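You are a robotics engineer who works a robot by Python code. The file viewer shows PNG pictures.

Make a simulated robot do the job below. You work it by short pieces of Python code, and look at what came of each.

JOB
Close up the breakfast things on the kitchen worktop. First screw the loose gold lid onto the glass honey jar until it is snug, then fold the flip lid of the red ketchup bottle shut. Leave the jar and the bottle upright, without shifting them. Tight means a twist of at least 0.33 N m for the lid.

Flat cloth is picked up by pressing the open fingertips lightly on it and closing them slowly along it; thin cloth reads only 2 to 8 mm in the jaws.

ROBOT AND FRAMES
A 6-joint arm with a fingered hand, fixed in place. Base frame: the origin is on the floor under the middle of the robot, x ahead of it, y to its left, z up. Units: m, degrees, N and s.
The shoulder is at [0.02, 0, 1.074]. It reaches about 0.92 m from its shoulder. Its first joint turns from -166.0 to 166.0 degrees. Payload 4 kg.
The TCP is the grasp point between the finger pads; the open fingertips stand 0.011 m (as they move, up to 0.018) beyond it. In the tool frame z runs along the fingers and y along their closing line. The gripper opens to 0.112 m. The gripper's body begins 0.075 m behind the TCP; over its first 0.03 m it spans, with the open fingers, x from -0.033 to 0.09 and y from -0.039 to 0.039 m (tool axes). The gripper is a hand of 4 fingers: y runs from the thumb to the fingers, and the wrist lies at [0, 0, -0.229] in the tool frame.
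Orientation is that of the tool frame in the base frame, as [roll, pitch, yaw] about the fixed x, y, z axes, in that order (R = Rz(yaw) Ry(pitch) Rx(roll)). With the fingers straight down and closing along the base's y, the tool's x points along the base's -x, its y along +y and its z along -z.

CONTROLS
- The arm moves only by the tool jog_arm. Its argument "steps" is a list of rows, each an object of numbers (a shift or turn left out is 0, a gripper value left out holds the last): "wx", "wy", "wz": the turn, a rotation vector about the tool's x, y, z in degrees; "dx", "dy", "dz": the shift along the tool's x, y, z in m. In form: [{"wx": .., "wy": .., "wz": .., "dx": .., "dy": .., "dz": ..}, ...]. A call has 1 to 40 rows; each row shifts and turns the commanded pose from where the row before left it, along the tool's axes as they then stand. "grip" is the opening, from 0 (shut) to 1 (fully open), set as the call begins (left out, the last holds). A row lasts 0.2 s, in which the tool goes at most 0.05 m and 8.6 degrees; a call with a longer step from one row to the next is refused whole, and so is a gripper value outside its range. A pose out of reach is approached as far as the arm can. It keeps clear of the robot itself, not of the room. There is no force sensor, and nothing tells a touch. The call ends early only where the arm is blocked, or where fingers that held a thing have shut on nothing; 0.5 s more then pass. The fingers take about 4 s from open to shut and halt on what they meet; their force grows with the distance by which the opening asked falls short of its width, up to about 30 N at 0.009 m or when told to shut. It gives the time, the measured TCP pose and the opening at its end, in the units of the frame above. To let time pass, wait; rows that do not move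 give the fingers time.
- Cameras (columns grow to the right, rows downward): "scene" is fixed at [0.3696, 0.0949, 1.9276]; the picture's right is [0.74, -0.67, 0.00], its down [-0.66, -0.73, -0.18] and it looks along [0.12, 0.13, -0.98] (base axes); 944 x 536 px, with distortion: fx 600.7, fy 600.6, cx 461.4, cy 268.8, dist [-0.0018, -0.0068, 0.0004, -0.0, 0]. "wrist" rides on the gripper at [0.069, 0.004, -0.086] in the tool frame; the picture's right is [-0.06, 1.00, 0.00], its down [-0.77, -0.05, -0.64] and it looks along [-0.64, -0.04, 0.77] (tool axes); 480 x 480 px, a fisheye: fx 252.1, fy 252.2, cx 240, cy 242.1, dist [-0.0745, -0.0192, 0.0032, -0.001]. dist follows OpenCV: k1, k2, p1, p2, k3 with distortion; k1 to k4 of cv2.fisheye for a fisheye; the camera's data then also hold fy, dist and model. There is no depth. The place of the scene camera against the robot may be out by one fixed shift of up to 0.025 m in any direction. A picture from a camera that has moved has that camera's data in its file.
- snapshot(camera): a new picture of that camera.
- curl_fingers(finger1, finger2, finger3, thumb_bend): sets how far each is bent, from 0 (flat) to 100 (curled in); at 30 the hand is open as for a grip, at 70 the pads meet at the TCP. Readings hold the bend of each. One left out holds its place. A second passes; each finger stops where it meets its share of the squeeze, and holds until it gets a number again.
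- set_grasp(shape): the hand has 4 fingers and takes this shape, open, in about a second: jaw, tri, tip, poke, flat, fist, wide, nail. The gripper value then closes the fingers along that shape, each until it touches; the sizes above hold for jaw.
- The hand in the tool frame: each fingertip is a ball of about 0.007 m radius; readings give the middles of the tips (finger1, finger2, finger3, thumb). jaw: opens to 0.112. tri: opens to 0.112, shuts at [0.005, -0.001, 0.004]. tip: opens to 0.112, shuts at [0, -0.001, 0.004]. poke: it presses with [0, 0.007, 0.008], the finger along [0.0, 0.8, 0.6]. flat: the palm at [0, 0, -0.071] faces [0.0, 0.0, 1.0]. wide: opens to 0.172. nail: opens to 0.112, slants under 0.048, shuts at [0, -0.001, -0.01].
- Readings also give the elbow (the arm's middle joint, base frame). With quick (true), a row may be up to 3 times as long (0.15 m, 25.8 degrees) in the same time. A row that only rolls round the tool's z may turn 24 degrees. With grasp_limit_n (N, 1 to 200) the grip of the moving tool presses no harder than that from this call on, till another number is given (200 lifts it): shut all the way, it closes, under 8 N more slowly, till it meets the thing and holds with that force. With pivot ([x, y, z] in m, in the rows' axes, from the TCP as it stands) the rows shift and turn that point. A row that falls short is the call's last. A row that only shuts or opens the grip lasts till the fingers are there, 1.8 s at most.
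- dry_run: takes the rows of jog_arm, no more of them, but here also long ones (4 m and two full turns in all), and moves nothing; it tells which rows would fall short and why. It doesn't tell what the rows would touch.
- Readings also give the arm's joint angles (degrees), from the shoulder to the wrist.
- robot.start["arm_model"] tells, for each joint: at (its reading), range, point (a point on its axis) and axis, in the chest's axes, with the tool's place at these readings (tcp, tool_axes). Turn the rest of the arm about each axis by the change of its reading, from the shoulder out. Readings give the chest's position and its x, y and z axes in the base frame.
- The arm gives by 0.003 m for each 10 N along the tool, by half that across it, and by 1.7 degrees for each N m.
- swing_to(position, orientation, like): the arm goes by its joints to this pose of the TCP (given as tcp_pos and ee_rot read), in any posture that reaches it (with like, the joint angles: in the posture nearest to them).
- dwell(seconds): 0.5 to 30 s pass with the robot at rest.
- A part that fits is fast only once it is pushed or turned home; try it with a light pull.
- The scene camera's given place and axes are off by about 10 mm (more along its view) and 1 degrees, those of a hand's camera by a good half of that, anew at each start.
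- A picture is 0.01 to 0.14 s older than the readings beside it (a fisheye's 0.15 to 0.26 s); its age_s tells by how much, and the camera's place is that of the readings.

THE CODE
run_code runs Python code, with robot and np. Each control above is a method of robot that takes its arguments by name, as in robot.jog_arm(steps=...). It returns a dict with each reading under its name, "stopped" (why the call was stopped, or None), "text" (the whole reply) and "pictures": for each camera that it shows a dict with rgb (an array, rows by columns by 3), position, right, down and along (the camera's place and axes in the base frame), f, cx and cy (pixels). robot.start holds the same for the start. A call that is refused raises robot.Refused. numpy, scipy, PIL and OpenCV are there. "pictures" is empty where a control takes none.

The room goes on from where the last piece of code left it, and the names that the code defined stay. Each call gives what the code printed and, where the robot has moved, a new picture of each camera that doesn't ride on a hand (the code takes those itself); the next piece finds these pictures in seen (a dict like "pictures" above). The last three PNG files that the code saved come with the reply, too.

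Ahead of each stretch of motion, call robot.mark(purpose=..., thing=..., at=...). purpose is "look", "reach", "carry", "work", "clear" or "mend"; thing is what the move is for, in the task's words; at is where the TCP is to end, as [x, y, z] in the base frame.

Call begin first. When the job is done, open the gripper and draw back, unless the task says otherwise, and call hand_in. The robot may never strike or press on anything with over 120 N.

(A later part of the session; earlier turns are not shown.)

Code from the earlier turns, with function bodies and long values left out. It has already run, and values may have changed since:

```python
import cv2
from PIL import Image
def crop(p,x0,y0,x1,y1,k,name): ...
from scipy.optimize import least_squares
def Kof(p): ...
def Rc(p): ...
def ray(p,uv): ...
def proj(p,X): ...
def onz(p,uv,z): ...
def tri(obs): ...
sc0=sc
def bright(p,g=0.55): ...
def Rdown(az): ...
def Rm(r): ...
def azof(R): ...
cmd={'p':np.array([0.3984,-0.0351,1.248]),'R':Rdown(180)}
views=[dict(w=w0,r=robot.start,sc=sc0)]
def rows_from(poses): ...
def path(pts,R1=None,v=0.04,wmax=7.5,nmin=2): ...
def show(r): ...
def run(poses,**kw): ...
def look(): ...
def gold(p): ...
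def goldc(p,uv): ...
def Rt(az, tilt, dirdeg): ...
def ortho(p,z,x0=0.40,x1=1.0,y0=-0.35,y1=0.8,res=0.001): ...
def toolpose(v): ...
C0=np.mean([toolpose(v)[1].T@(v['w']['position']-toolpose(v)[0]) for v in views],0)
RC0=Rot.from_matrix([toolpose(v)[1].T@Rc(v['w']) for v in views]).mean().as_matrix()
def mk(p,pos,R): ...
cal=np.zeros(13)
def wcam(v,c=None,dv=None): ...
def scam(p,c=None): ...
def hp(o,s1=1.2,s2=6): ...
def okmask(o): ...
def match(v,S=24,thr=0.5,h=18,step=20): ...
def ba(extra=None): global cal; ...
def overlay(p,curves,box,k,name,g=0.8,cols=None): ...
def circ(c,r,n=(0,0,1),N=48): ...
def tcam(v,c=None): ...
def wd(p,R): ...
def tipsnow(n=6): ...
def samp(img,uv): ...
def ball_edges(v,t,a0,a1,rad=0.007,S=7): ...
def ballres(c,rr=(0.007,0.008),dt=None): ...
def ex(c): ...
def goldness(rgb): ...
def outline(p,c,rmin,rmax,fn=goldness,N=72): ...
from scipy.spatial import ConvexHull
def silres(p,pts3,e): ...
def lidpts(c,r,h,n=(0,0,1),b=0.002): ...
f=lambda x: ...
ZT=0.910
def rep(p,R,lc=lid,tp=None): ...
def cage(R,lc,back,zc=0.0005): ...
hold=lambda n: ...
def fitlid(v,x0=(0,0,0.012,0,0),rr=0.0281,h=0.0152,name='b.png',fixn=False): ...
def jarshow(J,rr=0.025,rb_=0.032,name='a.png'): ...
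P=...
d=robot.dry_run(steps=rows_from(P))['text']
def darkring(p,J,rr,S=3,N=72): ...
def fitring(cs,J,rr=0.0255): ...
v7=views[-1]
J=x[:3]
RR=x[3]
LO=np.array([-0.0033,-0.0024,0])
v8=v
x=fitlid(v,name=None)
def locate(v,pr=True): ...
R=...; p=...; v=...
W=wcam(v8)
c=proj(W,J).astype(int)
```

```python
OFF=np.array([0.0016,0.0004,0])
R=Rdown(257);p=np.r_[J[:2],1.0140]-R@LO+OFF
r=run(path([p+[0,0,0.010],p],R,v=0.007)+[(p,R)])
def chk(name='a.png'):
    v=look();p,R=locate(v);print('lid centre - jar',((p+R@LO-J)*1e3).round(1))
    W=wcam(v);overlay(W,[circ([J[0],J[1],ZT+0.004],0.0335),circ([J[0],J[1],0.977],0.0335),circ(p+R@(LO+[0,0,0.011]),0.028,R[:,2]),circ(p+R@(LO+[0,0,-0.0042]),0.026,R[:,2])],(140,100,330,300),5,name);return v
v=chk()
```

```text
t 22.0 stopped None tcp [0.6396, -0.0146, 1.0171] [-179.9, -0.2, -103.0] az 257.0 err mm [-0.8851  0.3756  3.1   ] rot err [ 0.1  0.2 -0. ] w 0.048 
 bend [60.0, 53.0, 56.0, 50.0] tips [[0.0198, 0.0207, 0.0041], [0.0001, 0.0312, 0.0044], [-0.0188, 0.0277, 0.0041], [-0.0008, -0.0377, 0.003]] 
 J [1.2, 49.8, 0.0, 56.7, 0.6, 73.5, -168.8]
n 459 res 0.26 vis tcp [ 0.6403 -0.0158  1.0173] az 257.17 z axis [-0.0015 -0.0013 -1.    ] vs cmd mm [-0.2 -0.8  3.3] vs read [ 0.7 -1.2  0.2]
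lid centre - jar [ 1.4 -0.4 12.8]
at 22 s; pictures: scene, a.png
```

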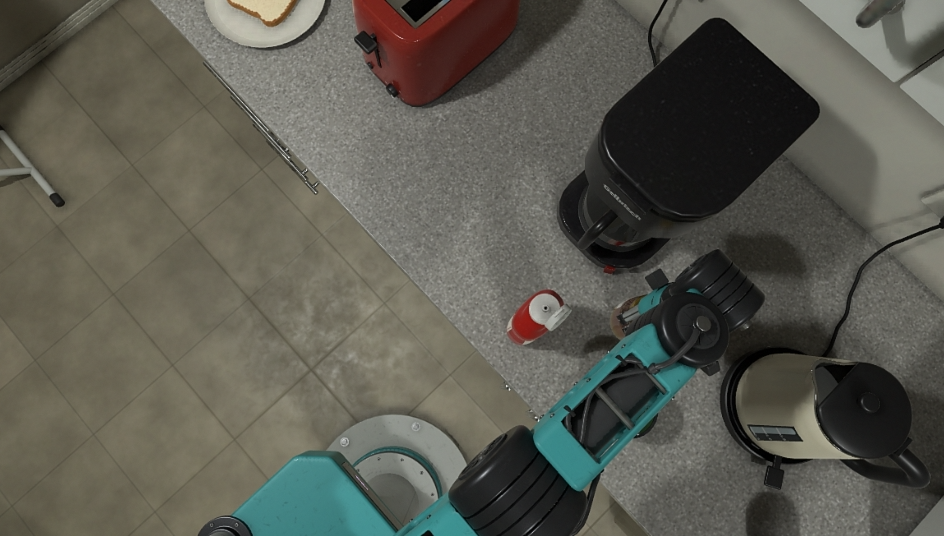

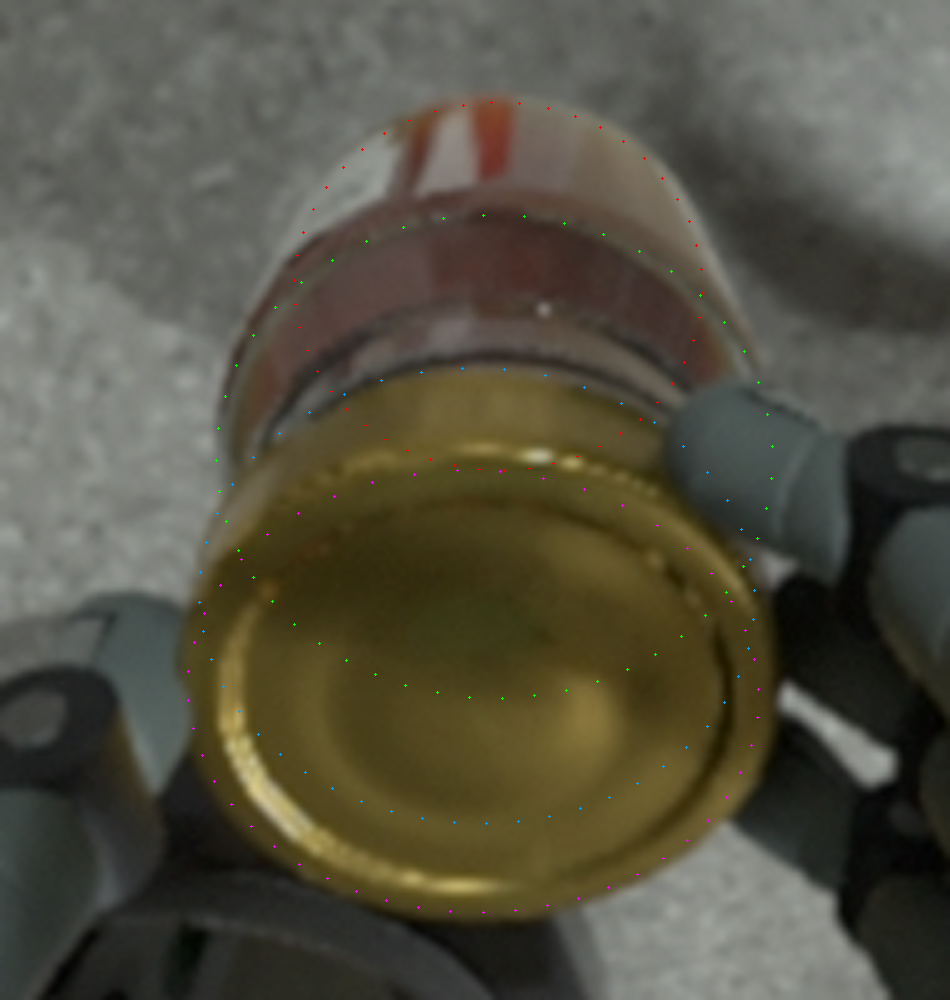

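```python
v9=views[-1]
def yel(rgb): return (rgb[...,1]-rgb[...,2])*1.6
def fitlid(v,x0=(-0.003,-0.002,0.011,0,0),rr=0.0281,h=0.0152,name=None,fixn=False,S=5):
    T=tcam(v);x=np.array(x0,float)
    for it in range(2):
        uv=proj(T,lidpts(x[:3],rr,h,[x[3],x[4],-1]));H=ConvexHull(uv);c=uv.mean(0);e=[]
        for q in uv[H.vertices]:
            n=(q-c)/np.linalg.norm(q-c);s=np.arange(-S,S,0.1);g=yel(samp(T['rgb'][100:340,120:360],q-[120,100]+s[:,None]*n));d=-np.convolve(np.gradient(g),np.ones(9)/9,'same');i=d.argmax()
            if g[:i+1].max()-g[i:].min()>14: e.append(q+s[i]*n)
        e=np.array(e)
        f=lambda x:np.r_[silres(T,lidpts(x[:3],rr,h,[x[3],x[4],-1]),e),x[3:]*(1000 if fixn else 0)]
        s=least_squares(f,x,x_scale=[.001,.001,.001,.02,.02],loss='cauchy',f_scale=0.5);x=s.x
    print('lid bottom centre in tool mm',(x[:3]*1e3).round(1),'tilt deg',np.degrees(x[3:]).round(1),'res',np.median(np.abs(s.fun)).round(2),len(e))
    return x
for v in views[6:]: fitlid(v)
print(tipsnow(10)[0])
a=np.hstack([cv2.resize(bright(v['w'],0.7)[110:290,150:310],None,fx=5,fy=5,interpolation=cv2.INTER_CUBIC) for v in(v8,v9)]);Image.fromarray(a).save('b.png')
```

```text
lid bottom centre in tool mm [-3.3 -2.1 11.6] tilt deg [-1.5  1.4] res 0.38 122
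lid bottom centre in tool mm [-4.1 -2.3 11.9] tilt deg [0.5 1.4] res 0.44 118
lid bottom centre in tool mm [-4.2 -2.2 12.2] tilt deg [0.5 1.3] res 0.47 118
lid bottom centre in tool mm [-4.1 -2.3 11.5] tilt deg [0.5 2. ] res 0.46 118
[[ 0.0188  0.0216  0.0035]
 [-0.0003  0.0314  0.0035]
 [-0.019   0.0276  0.0035]
 [ 0.0001 -0.0365  0.0025]]
at 22 s; pictures: scene, b.png
```

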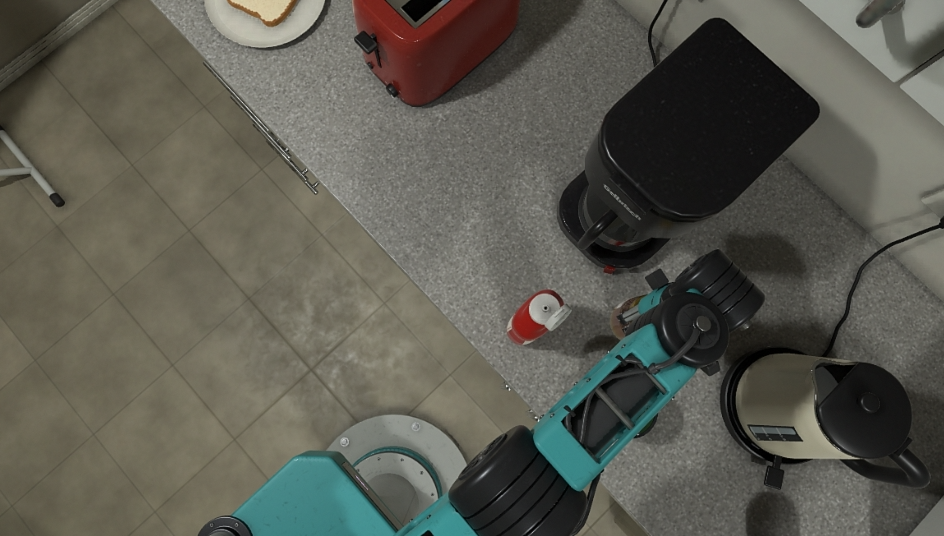

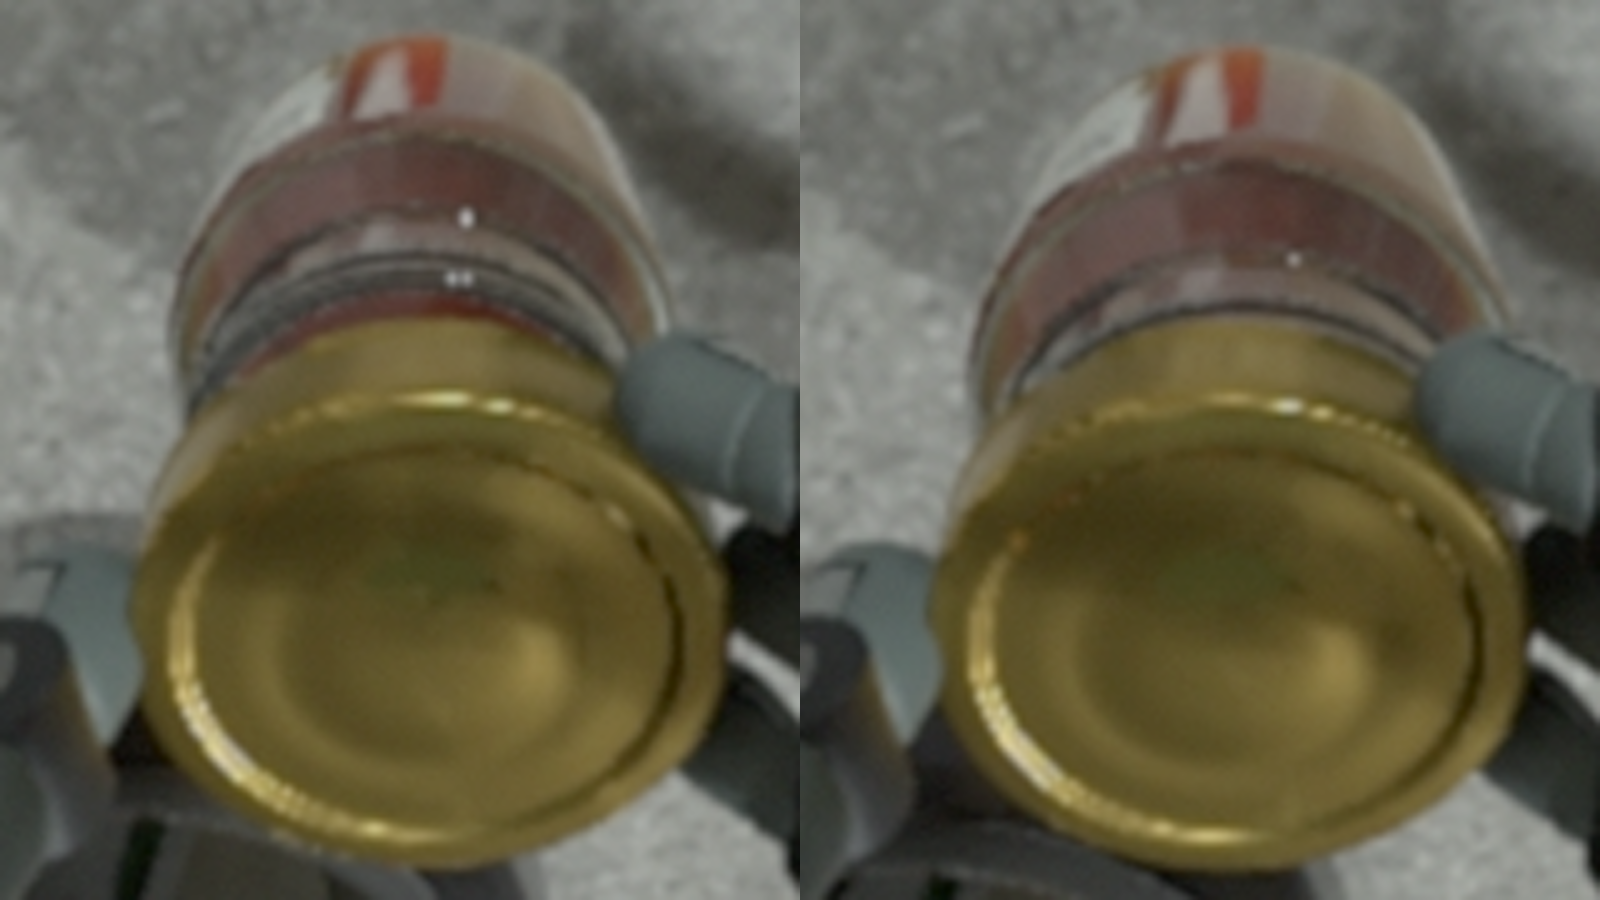

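```python
LO=np.array([-0.0042,-0.0023,0])
def turn(az1,z1,off1=None,step=15,zfast=False):
    az0=azof(cmd['R']);c0=cmd['p']+cmd['R']@LO;c1=np.r_[J[:2]+(OFF if off1 is None else off1)[:2],z1]
    n=max(2,int(np.ceil(1.3*abs(az1-az0)/step)));t=np.arange(1,n+1)/n;s=0.5*t+0.5*(0.5-0.5*np.cos(np.pi*t));P=[]
    for i,u_ in enumerate(s):
        R=Rdown(az0+(az1-az0)*u_);k=min(1,(i+1)/3);c=c0+(c1-c0)*np.array([k,k,k if zfast else u_]);P.append((c-R@LO,R))
    return P
OFF=np.array([0.0003,0.0004,0])
P=turn(215,1.0135,step=8.4)
robot.mark(purpose='work',thing='gold lid',at=P[-1][0].tolist())
r=run(P+[P[-1]]);v=chk();fitlid(v);
```

```text
t 23.8 stopped None tcp [0.6378, -0.0117, 1.0152] [-179.9, 0.1, -145.1] az 214.9 err mm [0.2937 1.125  1.7   ] rot err [ 0.1 -0.1  0.1] w 0.048 
 bend [60.0, 53.0, 56.0, 50.0] tips [[0.0198, 0.0207, 0.0041], [0.0001, 0.0312, 0.0044], [-0.0188, 0.0277, 0.0041], [-0.0008, -0.0377, 0.003]] 
 J [1.2, 49.2, 0.0, 58.7, -0.2, 72.0, -125.8]
n 649 res 0.34 vis tcp [ 0.6363 -0.0136  1.0134] az 215.76 z axis [ 0.0016  0.0023 -1.    ] vs cmd mm [-1.2 -0.7 -0.1] vs read [-1.5 -1.9 -1.8]
lid centre - jar [-0.9 -0.3  9. ]
lid bottom centre in tool mm [-4.  -2.  11.8] tilt deg [-0.5  0.2] res 0.47 117
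at 24 s; pictures: scene, a.png
```

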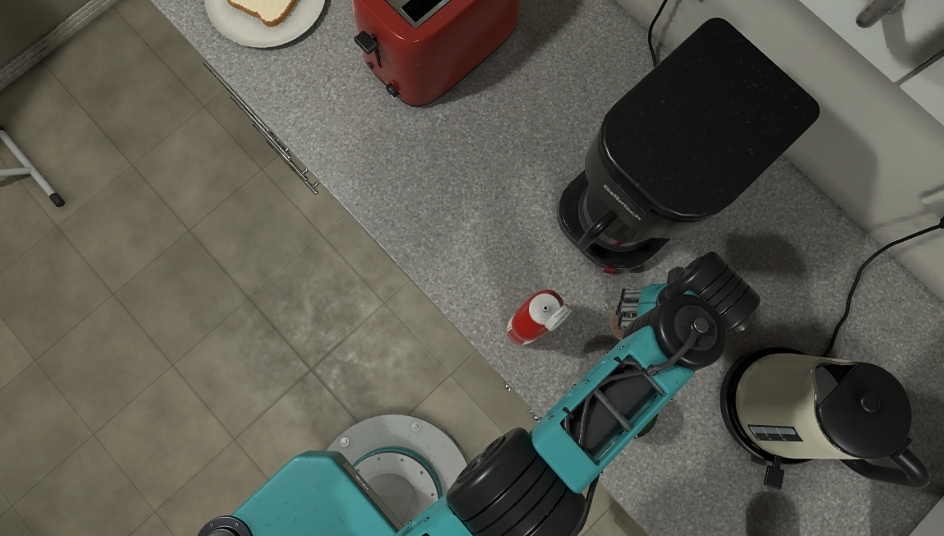

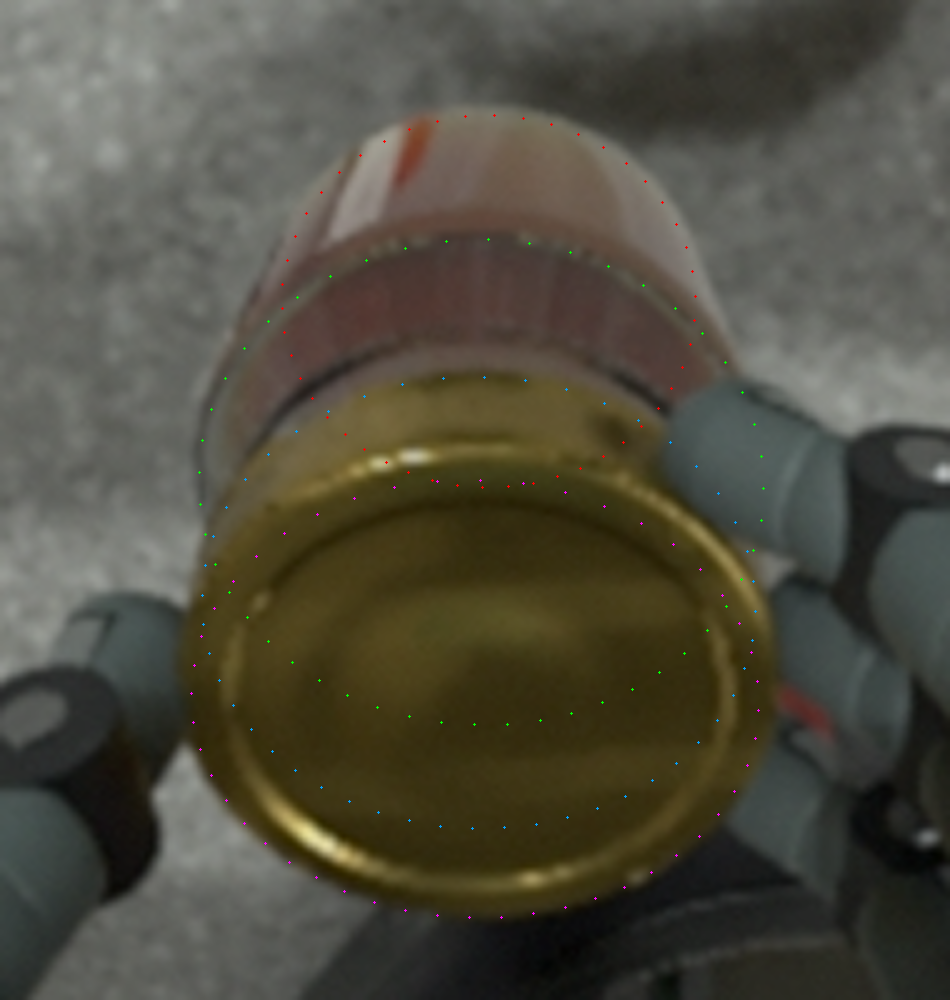

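```python
def unwrap(p,Jc=None,rj=0.0335):
    Jc=J if Jc is None else Jc
    az=np.radians(np.arange(60,380,0.25));z=np.arange(0.985,0.908,-0.0005);Aa,Z=np.meshgrid(az,z)
    X=np.stack([Jc[0]+rj*np.cos(Aa),Jc[1]+rj*np.sin(Aa),Z],-1);uv=proj(p,X.reshape(-1,3)).reshape(Aa.shape+(2,)).astype(np.float32)
    im=cv2.remap(bright(p,0.7),uv[...,0],uv[...,1],cv2.INTER_CUBIC);vis=((p['position']-X)[...,:2]*np.stack([np.cos(Aa),np.sin(Aa)],-1)).sum(-1)>0;im[~vis]=0
    for a in range(60,380,10):
        x=(a-60)*4;cv2.line(im,(x,0),(x,10 if a%30 else 20),(0,255,255),1)
        if a%30==0: cv2.putText(im,str(a),(x+2,28),0,0.4,(0,255,255),1)
    return im
def unw(vs,name='b.png'): Image.fromarray(np.vstack([unwrap(scam(sc0))]+[unwrap(wcam(v)) for v in vs])).save(name)
unw([views[1],v7,v8,v9,views[-1]])
for v in views[7:]:
    w_=v['w'];Rt_=Rc(w_)@RC0.T;print('cam-derived tcp',w_['position']-Rt_@C0,azof(Rt_).round(2),w_['age_s'],'read',v['r']['tcp_pos'])
```

```text
cam-derived tcp [ 0.6165 -0.0135  1.0995] 250.05 0.184 read [0.6167, -0.0138, 1.0991]
cam-derived tcp [ 0.6371 -0.0154  1.0349] 257.02 0.203 read [0.6375, -0.0148, 1.0331]
cam-derived tcp [ 0.6411 -0.0147  1.0176] 257.03 0.172 read [0.6396, -0.0146, 1.0171]
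cam-derived tcp [ 0.6358 -0.0122  1.0135] 214.83 0.176 read [0.6378, -0.0117, 1.0152]
at 24 s; pictures: b.png
```

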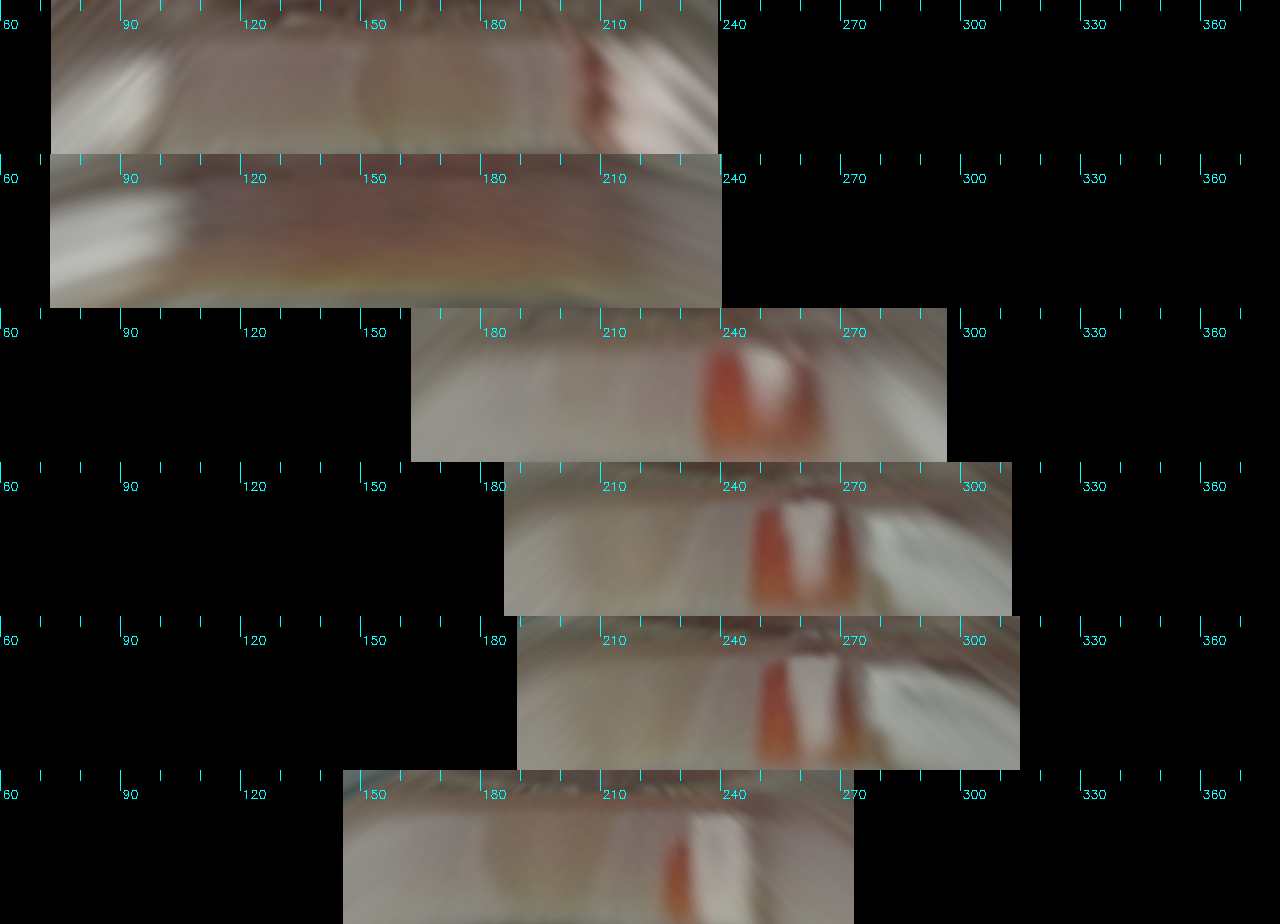

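```python
OFF=np.array([0.0007,0.0003,0])
P=turn(112,1.0075,step=8.6);P=[(np.r_[p[:2],max(1.0135-0.0012*(i+1),1.009-0.0015*(i+1)/len(P))],R) for i,(p,R) in enumerate(P)]
robot.mark(purpose='work',thing='gold lid',at=P[-1][0].tolist())
r=run(P+[P[-1]],grasp_limit_n=22);v=chk();fitlid(v);unw([v9,v]);crop(v['w'],0,0,480,480,2,'c.png')
```

```text
t 27.5 stopped None tcp [0.6419, -0.0076, 1.0085] [179.9, 0.2, 111.7] az 111.7 err mm [-1.3251  0.0443  1.    ] rot err [-0.1 -0.2  0.3] w 0.048 
 bend [60.0, 53.0, 56.0, 50.0] tips [[0.0198, 0.0207, 0.0041], [0.0001, 0.0312, 0.0044], [-0.019, 0.0257, 0.005], [0.0005, -0.0362, 0.0028]] 
 J [0.4, 50.4, 0.0, 57.1, 0.9, 72.2, -23.0]
n 273 res 0.28 vis tcp [ 0.6418 -0.0058  1.009 ] az 111.93 z axis [ 0.0037 -0.003  -1.    ] vs cmd mm [-1.4  1.9  1.5] vs read [-0.1  1.8  0.5]
lid centre - jar [-0.7  2.2  4.5]
lid bottom centre in tool mm [-4.1 -2.2 11.4] tilt deg [-0.5 -0.1] res 0.37 116
at 28 s; pictures: scene, a.png, b.png, c.png
```

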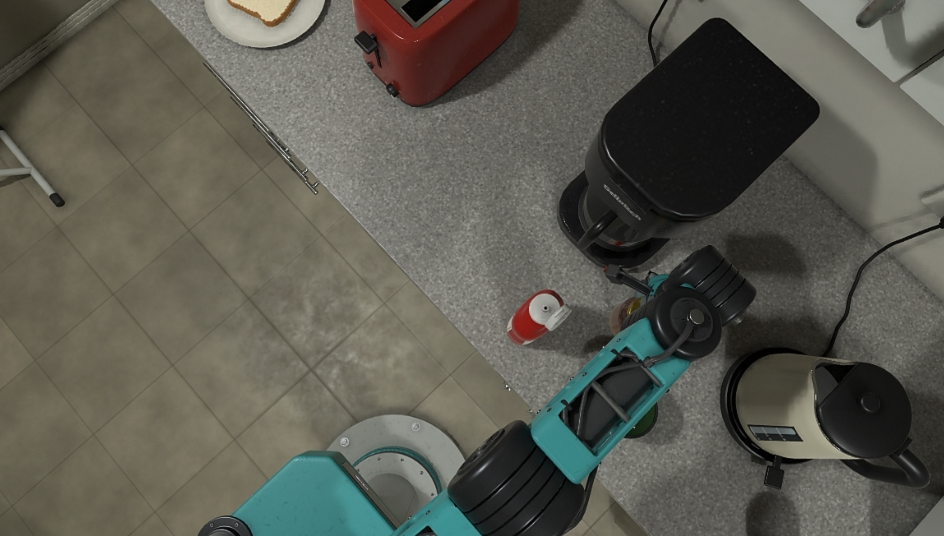

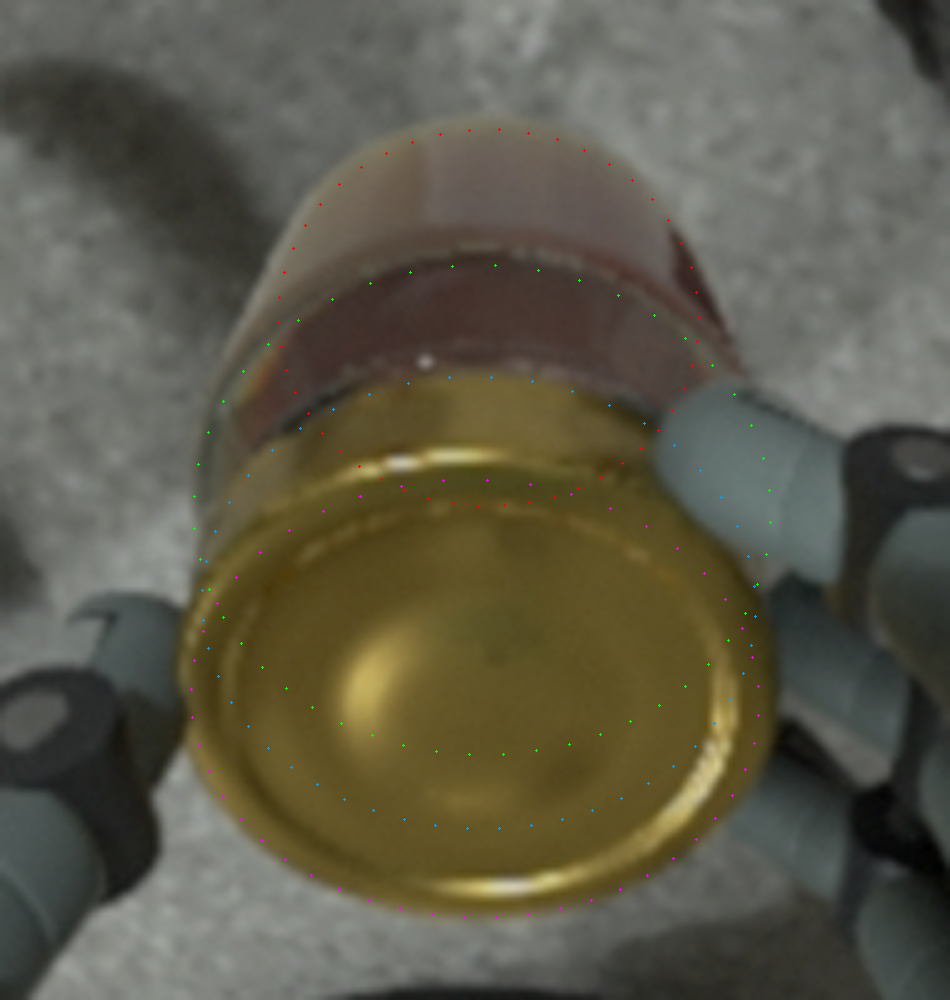

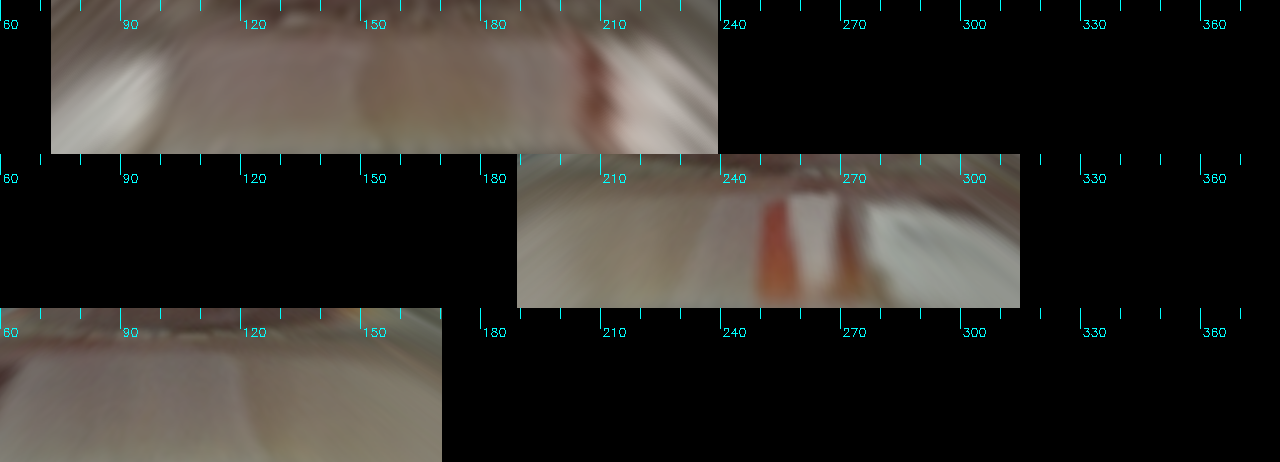

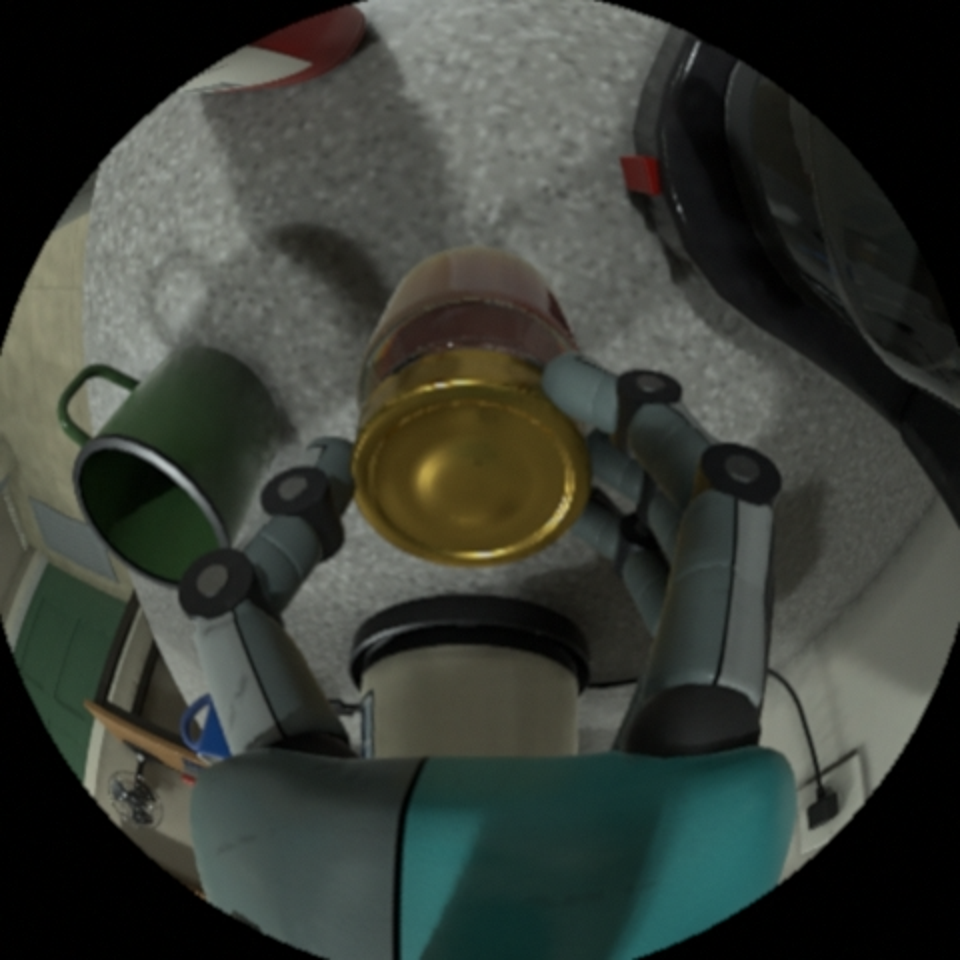

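```python
v10=views[-2];v11=views[-1]
Image.fromarray(np.vstack([unwrap(scam(s_)) for s_ in(sc0,v9['sc'],v10['sc'],v11['sc'])])).save('b.png')
a=np.hstack([cv2.resize(bright(s_,0.7)[280:355,600:660],None,fx=8,fy=8,interpolation=cv2.INTER_CUBIC) for s_ in(sc0,v9['sc'],v10['sc'],v11['sc'])]);Image.fromarray(a).save('a.png')
print(tipsnow(10)[0])
```

```text
[[ 0.0193  0.0207  0.0037]
 [ 0.0005  0.0307  0.0037]
 [-0.0186  0.0257  0.0037]
 [ 0.0006 -0.0364  0.0027]]
at 28 s; pictures: scene, b.png, a.png
```

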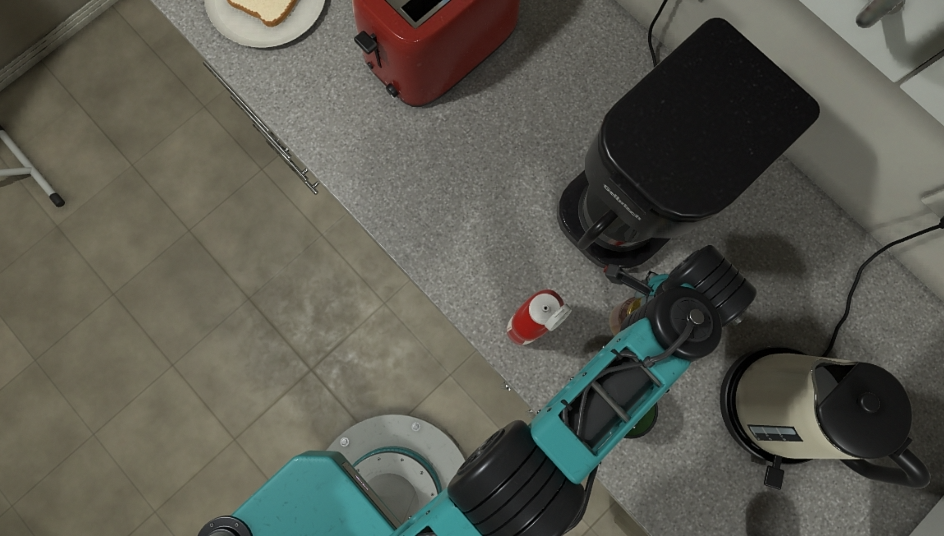

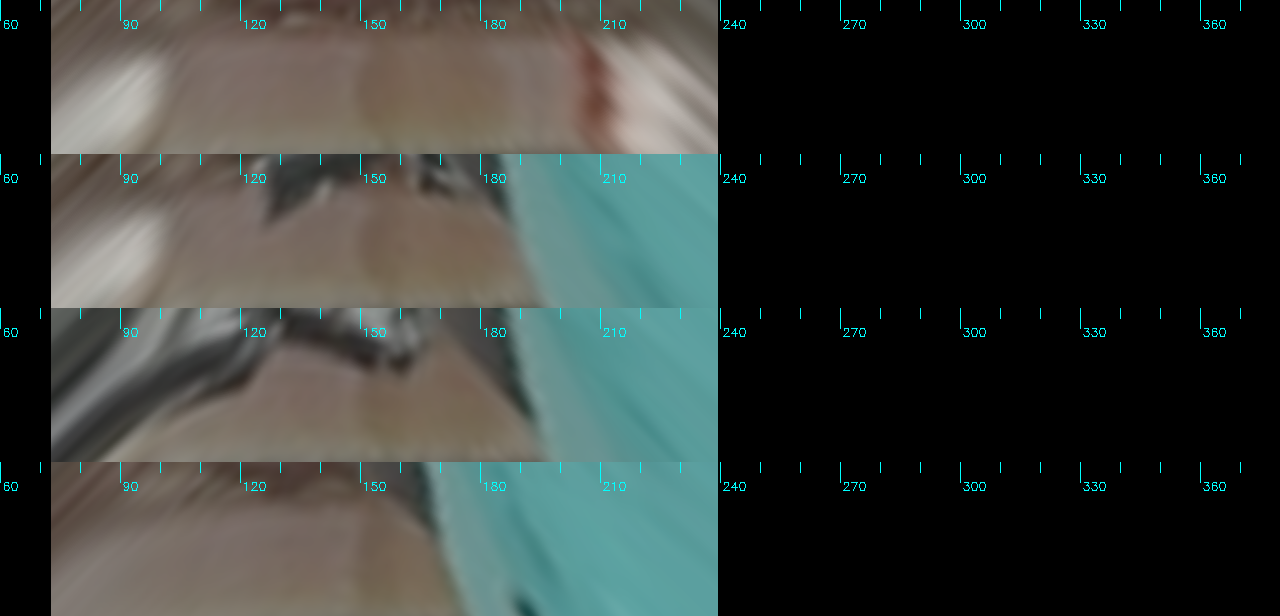

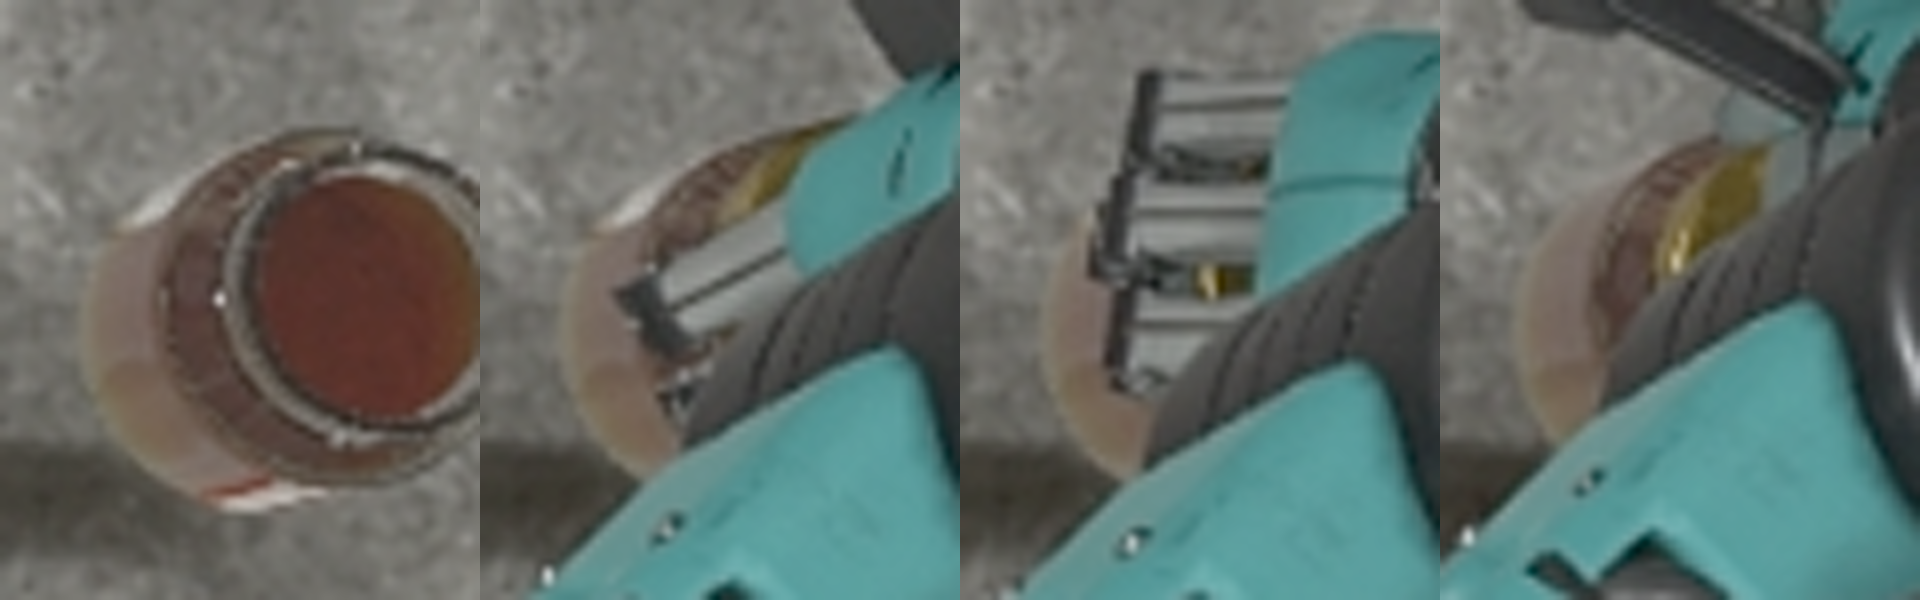

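```python
c0=cmd['p']+cmd['R']@LO;c1=np.r_[J[:2]+[0.0004,0.0010],1.0075];az0=azof(cmd['R']);az1=257
n=19;t=np.arange(1,n+1)/n;s=0.8*t+0.2*(0.5-0.5*np.cos(np.pi*t));P=hold(3)
for u_ in s:
    R=Rdown(az0+(az1-az0)*u_);P.append((c0+(c1-c0)*u_-R@LO*(1-u_),R))
robot.mark(purpose='reach',thing='gold lid',at=P[-1][0].tolist())
r=run(P+[P[-1]],grip=0.60)
def chk2(name='a.png',x0=(0,0,0.011,0,0),S=8):
    v=look();p,R=locate(v);x=fitlid(v,x0,S=S);x=fitlid(v,x,S=3);v['lid']=x;c=p+R@x[:3];v['c']=c;print('lid bottom centre world',c,'- J',((c-J)*1e3).round(1))
    W=wcam(v);n=R@np.array([x[3],x[4],-1]);overlay(W,[circ([c[0],c[1],ZT+0.004],0.0335),circ([c[0],c[1],0.977],0.0335),circ(c,0.028,n),circ(c+n*0.0152,0.026,n)],(140,100,340,300),5,name)
    Image.fromarray(np.vstack([unwrap(wcam(u),u.get('c',J)) for u in(v9,views[-2],v)]+[unwrap(scam(v['sc']),c)])).save('b.png');return v
v=chk2()
```

```text
t 33.3 stopped None tcp [0.6419, -0.0106, 1.0078] [179.8, 0.0, -103.0] az 257.0 err mm [-0.466   1.1001  0.3   ] rot err [-0.2  0.  -0. ] w 0.0672 
 bend [46.0, 46.0, 46.0, 46.0] tips [[0.0191, 0.0407, 0.0037], [-0.0003, 0.0406, 0.0042], [-0.0196, 0.0399, 0.0046], [-0.0001, -0.0422, 0.0031]] 
 J [1.1, 50.5, 0.0, 57.1, -0.1, 72.5, -168.0]
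n 459 res 0.28 vis tcp [ 0.6413 -0.0121  1.0075] az 254.76 z axis [-0.0007  0.0029 -1.    ] vs cmd mm [-1.1 -0.4 -0. ] vs read [-0.6 -1.5 -0.3]
lid bottom centre in tool mm [ 0.1  1.5 12.3] tilt deg [-1.3 -8.4] res 0.7 124
lid bottom centre in tool mm [ 0.2  1.3 11.8] tilt deg [-1. -7.] res 0.71 120
lid bottom centre world [ 0.64   -0.0119  0.9956] - J [-1.9  0.8 -8.8]
at 33 s; pictures: scene, a.png, b.png
```

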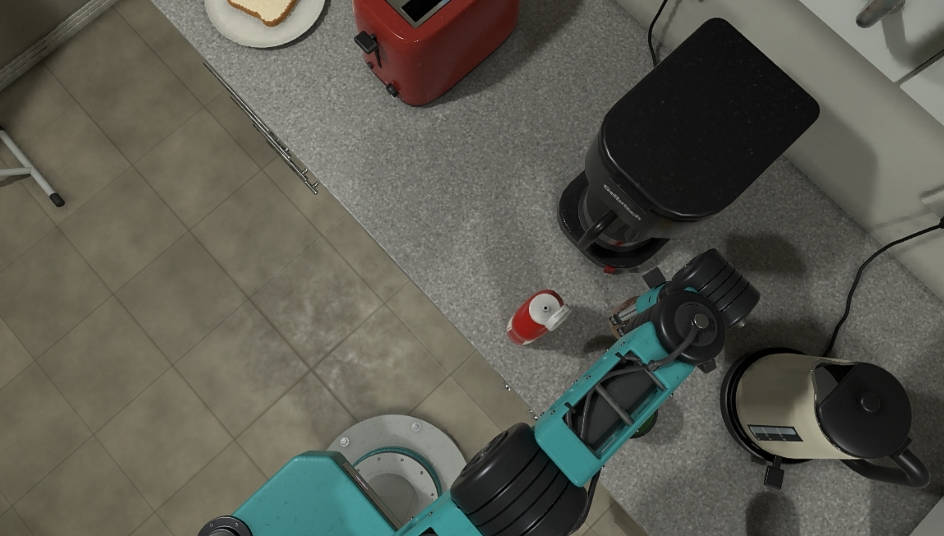

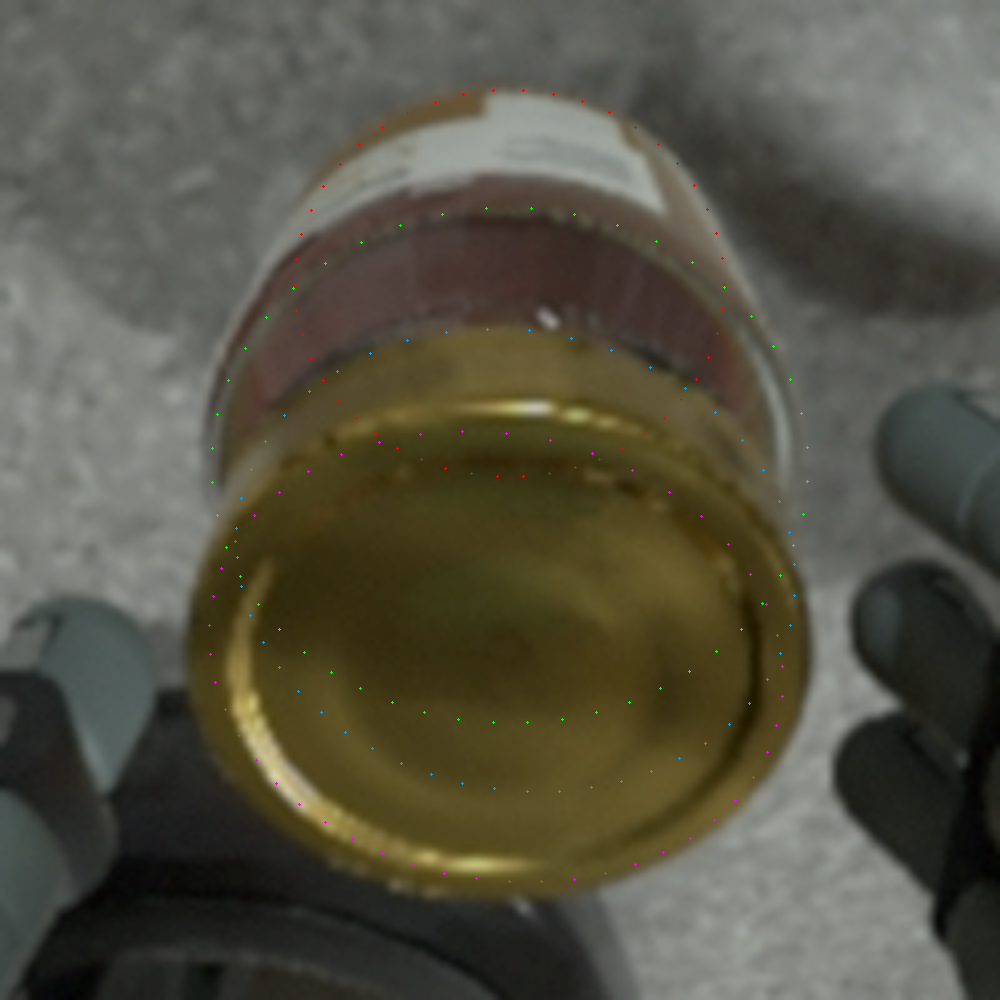

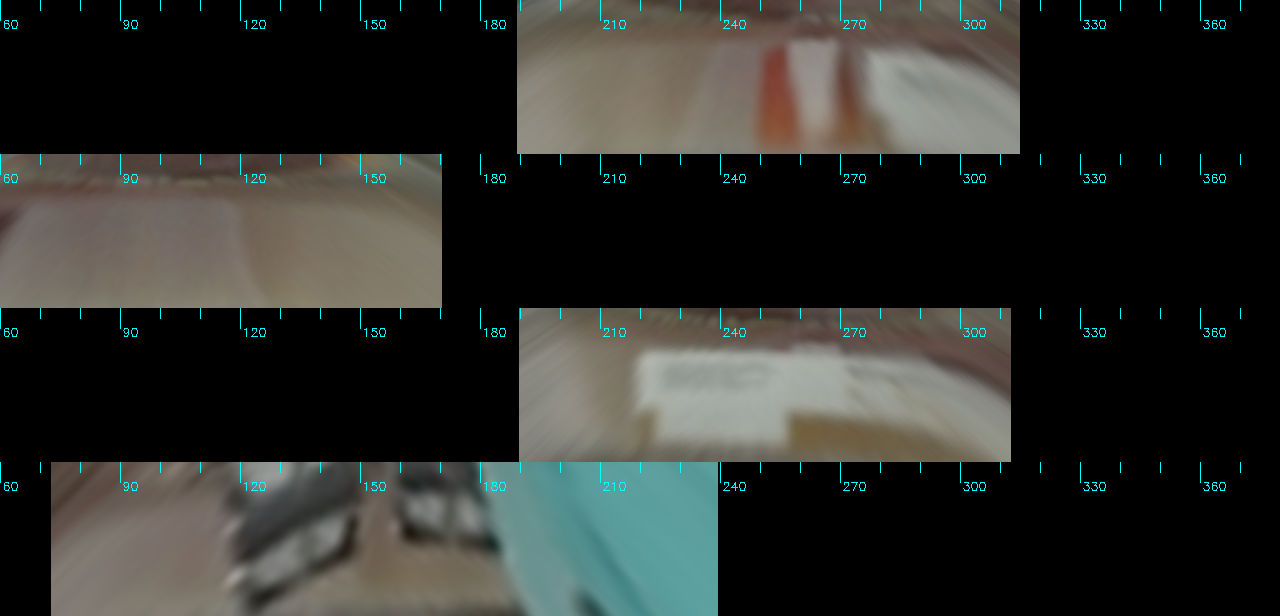

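```python
v12=views[-1]
def fitlid2(v,x0,rr=0.0281,h=0.0152,S=3,name=None):
    T=tcam(v);x=np.array(x0,float);img=T['rgb'][100:340,120:360]
    for it in range(3):
        n3=np.array([x[3],x[4],-1]);n3/=np.linalg.norm(n3)
        uv=proj(T,lidpts(x[:3],rr,h,n3));H=ConvexHull(uv);c=uv.mean(0);e=[];e2=[]
        for q in uv[H.vertices]:
            n=(q-c)/np.linalg.norm(q-c);s=np.arange(-S,S,0.1);a=samp(img,q-[120,100]+s[:,None]*n)
            g=a[:,2]-0.45*a[:,1];d=np.convolve(np.gradient(g),np.ones(9)/9,'same');i=d.argmax()
            if g[i:].max()-g[:i+1].min()>8 and 5<i<len(s)-6: e.append(q+s[i]*n)
        uv=proj(T,circ(x[:3]+n3*(h-0.0005),0.0238,n3,90));c=uv.mean(0)
        for q in uv:
            n=(q-c)/np.linalg.norm(q-c);s=np.arange(-2.5,2.5,0.1);g=samp(img,q-[120,100]+s[:,None]*n)[:,0];i=g.argmin()
            if 4<i<len(s)-5 and min(g[:i].max(),g[i:].max())-g[i]>5: e2.append(q+s[i]*n)
        e=np.array(e);e2=np.array(e2)
        f=lambda x:silres(T,lidpts(x[:3],rr,h,[x[3],x[4],-1]),e)
        s=least_squares(f,x,x_scale=[.001,.001,.001,.02,.02],loss='cauchy',f_scale=0.4);x=s.x
    print('lid bottom centre in tool mm',(x[:3]*1e3).round(1),'tilt deg',np.degrees(x[3:]).round(1),'res',np.median(np.abs(s.fun)).round(2),len(e),end=' ')
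    if 'pose' in v: v['c']=v['pose'][0]+v['pose'][1]@x[:3];print('world',v['c'])
    if name: overlay(T,[circ(x[:3],rr,n3),circ(x[:3]+n3*h,rr-0.002,n3),circ(x[:3]+n3*h,0.0235,n3)],(150,140,330,300),5,name)
    return x
for v in views[6:12]: fitlid2(v,(-0.004,-0.0022,0.0116,0,0))
x=fitlid2(v12,(0,0.0008,0.012,0,0),name='a.png')
```

```text
lid bottom centre in tool mm [-2.8 -2.  11. ] tilt deg [-1.9  0.1] res 0.28 116 world [0.4985 0.4791 0.9114]
lid bottom centre in tool mm [-3.  -2.1 10.8] tilt deg [-2.5  1. ] res 0.42 95 world [ 0.6191 -0.0116  1.0893]
lid bottom centre in tool mm [-3.1 -1.9 11.6] tilt deg [1.4 0.4] res 0.49 94 world [ 0.6395 -0.0134  1.022 ]
lid bottom centre in tool mm [-2.9 -2.6  9.5] tilt deg [-1.7  4. ] res 0.31 86 world [ 0.6435 -0.0136  1.0078]
lid bottom centre in tool mm [-3.5 -2.2 11.4] tilt deg [-2.1  2. ] res 0.33 113 world [ 0.6405 -0.0133  1.002 ]
lid bottom centre in tool mm [-3.4 -2.2 10.6] tilt deg [-1.5  0.4] res 0.21 103 world [ 0.641  -0.0098  0.9984]
lid bottom centre in tool mm [1.  0.4 9.7] tilt deg [-1.4 -0.8] res 0.26 103 world [ 0.6406 -0.013   0.9978]
at 33 s; pictures: a.png
```

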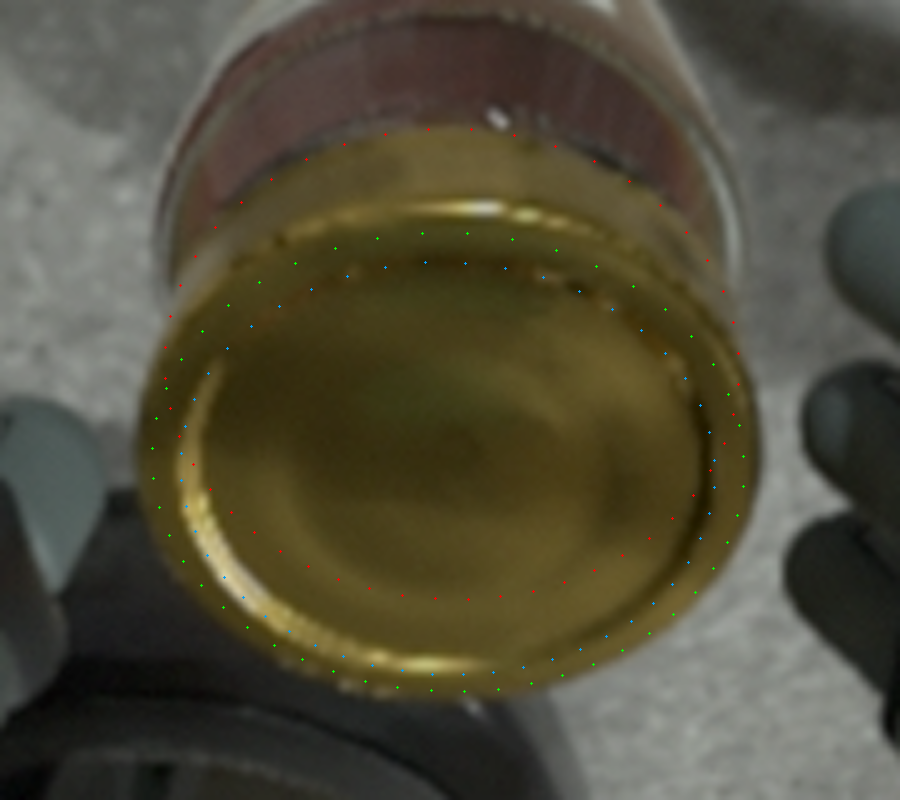

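```python
p=cmd['p']+[-0.0003,-0.0003,0.002]
r=run([(p,cmd['R'])]*5,grip=0,grasp_limit_n=200)
def lidfromtips():
    tp=tipsnow(12)[0];s=least_squares(lambda x:np.linalg.norm(tp[:,:2]-x[:2],axis=1)-x[2]-[0,0,0,0.0007],[0,0,0.033]);print('tips',tp.tolist().__repr__()[:0],(tp*1e3).round(1).tolist(),'centre',(s.x*1e3).round(1));return np.r_[s.x[:2],0]
LO=lidfromtips()
OFF=np.r_[(cmd['p']+cmd['R']@LO-J)[:2],0];print('OFF',OFF)
P=turn(185,1.0035,step=8.6,zfast=True);P=[(np.r_[cmd['p'][:2],1.006],cmd['R'])]+[(np.r_[p[:2],1.004-0.001*(i+1)/len(P)],R) for i,(p,R) in enumerate(P)]
robot.mark(purpose='work',thing='gold lid',at=P[-1][0].tolist())
r=run(P+[P[-1]])
def chk2(name='a.png',x0=None):
    v=look();p,R=locate(v);x=fitlid2(v,(LO[0],LO[1],0.011,0,0) if x0 is None else x0);v['lid']=x;c=v['c']
    W=wcam(v);n=R@np.array([x[3],x[4],-1]);overlay(W,[circ([J[0],J[1],ZT+0.004],0.0335),circ([J[0],J[1],0.977],0.0335),circ(c,0.028,n),circ(c+n*0.0152,0.026,n)],(140,100,340,300),5,name)
    Image.fromarray(np.vstack([unwrap(wcam(u),u.get('c',J)) for u in(views[-3],views[-2],v)]+[unwrap(scam(v['sc']),c)])).save('b.png');return v
v=chk2();lidfromtips();
```

```text
t 34.8 stopped None tcp [0.6417, -0.0114, 1.0091] [-180.0, -0.1, -103.2] az 256.8 err mm [-0.366   0.6001 -0.4   ] rot err [-0.   0.1  0.2] w 0.0493 
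 bend [55.0, 50.0, 54.0, 51.0] tips [[0.0188, 0.0271, 0.0045], [-0.0003, 0.0339, 0.0041], [-0.0188, 0.0284, 0.0041], [-0.001, -0.0339, 0.0025]] 
 J [1.1, 50.3, 0.0, 57.3, 0.0, 72.4, -167.9]
tips  [[19.0, 28.5, 3.7], [-0.0, 34.5, 3.7], [-19.1, 29.6, 3.7], [-0.2, -33.7, 2.7]] centre [-0.9  0.9 33.9]
OFF [-0.0006  0.0017  0.    ]
t 37.6 stopped None tcp [0.6411, -0.0108, 1.0082] [179.8, 0.2, -175.0] az 185.0 err mm [0.4692 1.1219 5.2   ] rot err [-0.2 -0.2 -0. ] w 0.0477 
 bend [55.0, 51.0, 55.0, 51.0] tips [[0.0191, 0.0266, 0.0045], [-0.0003, 0.0339, 0.0041], [-0.0187, 0.0278, 0.0045], [0.0003, -0.033, 0.0026]] 
 J [1.3, 50.1, 0.0, 58.1, -0.9, 71.7, -95.4]
n 562 res 0.29 vis tcp [ 0.6391 -0.0123  1.0072] az 185.00 z axis [ 0.0031  0.0056 -1.    ] vs cmd mm [-1.5 -0.3  4.2] vs read [-2.  -1.5 -1. ]
lid bottom centre in tool mm [ 0.6  1.1 10. ] tilt deg [-0.7  0.6] res 0.28 113 world [ 0.6385 -0.0111  0.9973]
tips  [[19.4, 27.3, 4.1], [0.4, 34.1, 4.1], [-18.7, 28.2, 4.1], [0.3, -32.7, 2.8]] centre [-0.2  1.  33. ]
at 38 s; pictures: scene, a.png, b.png
```

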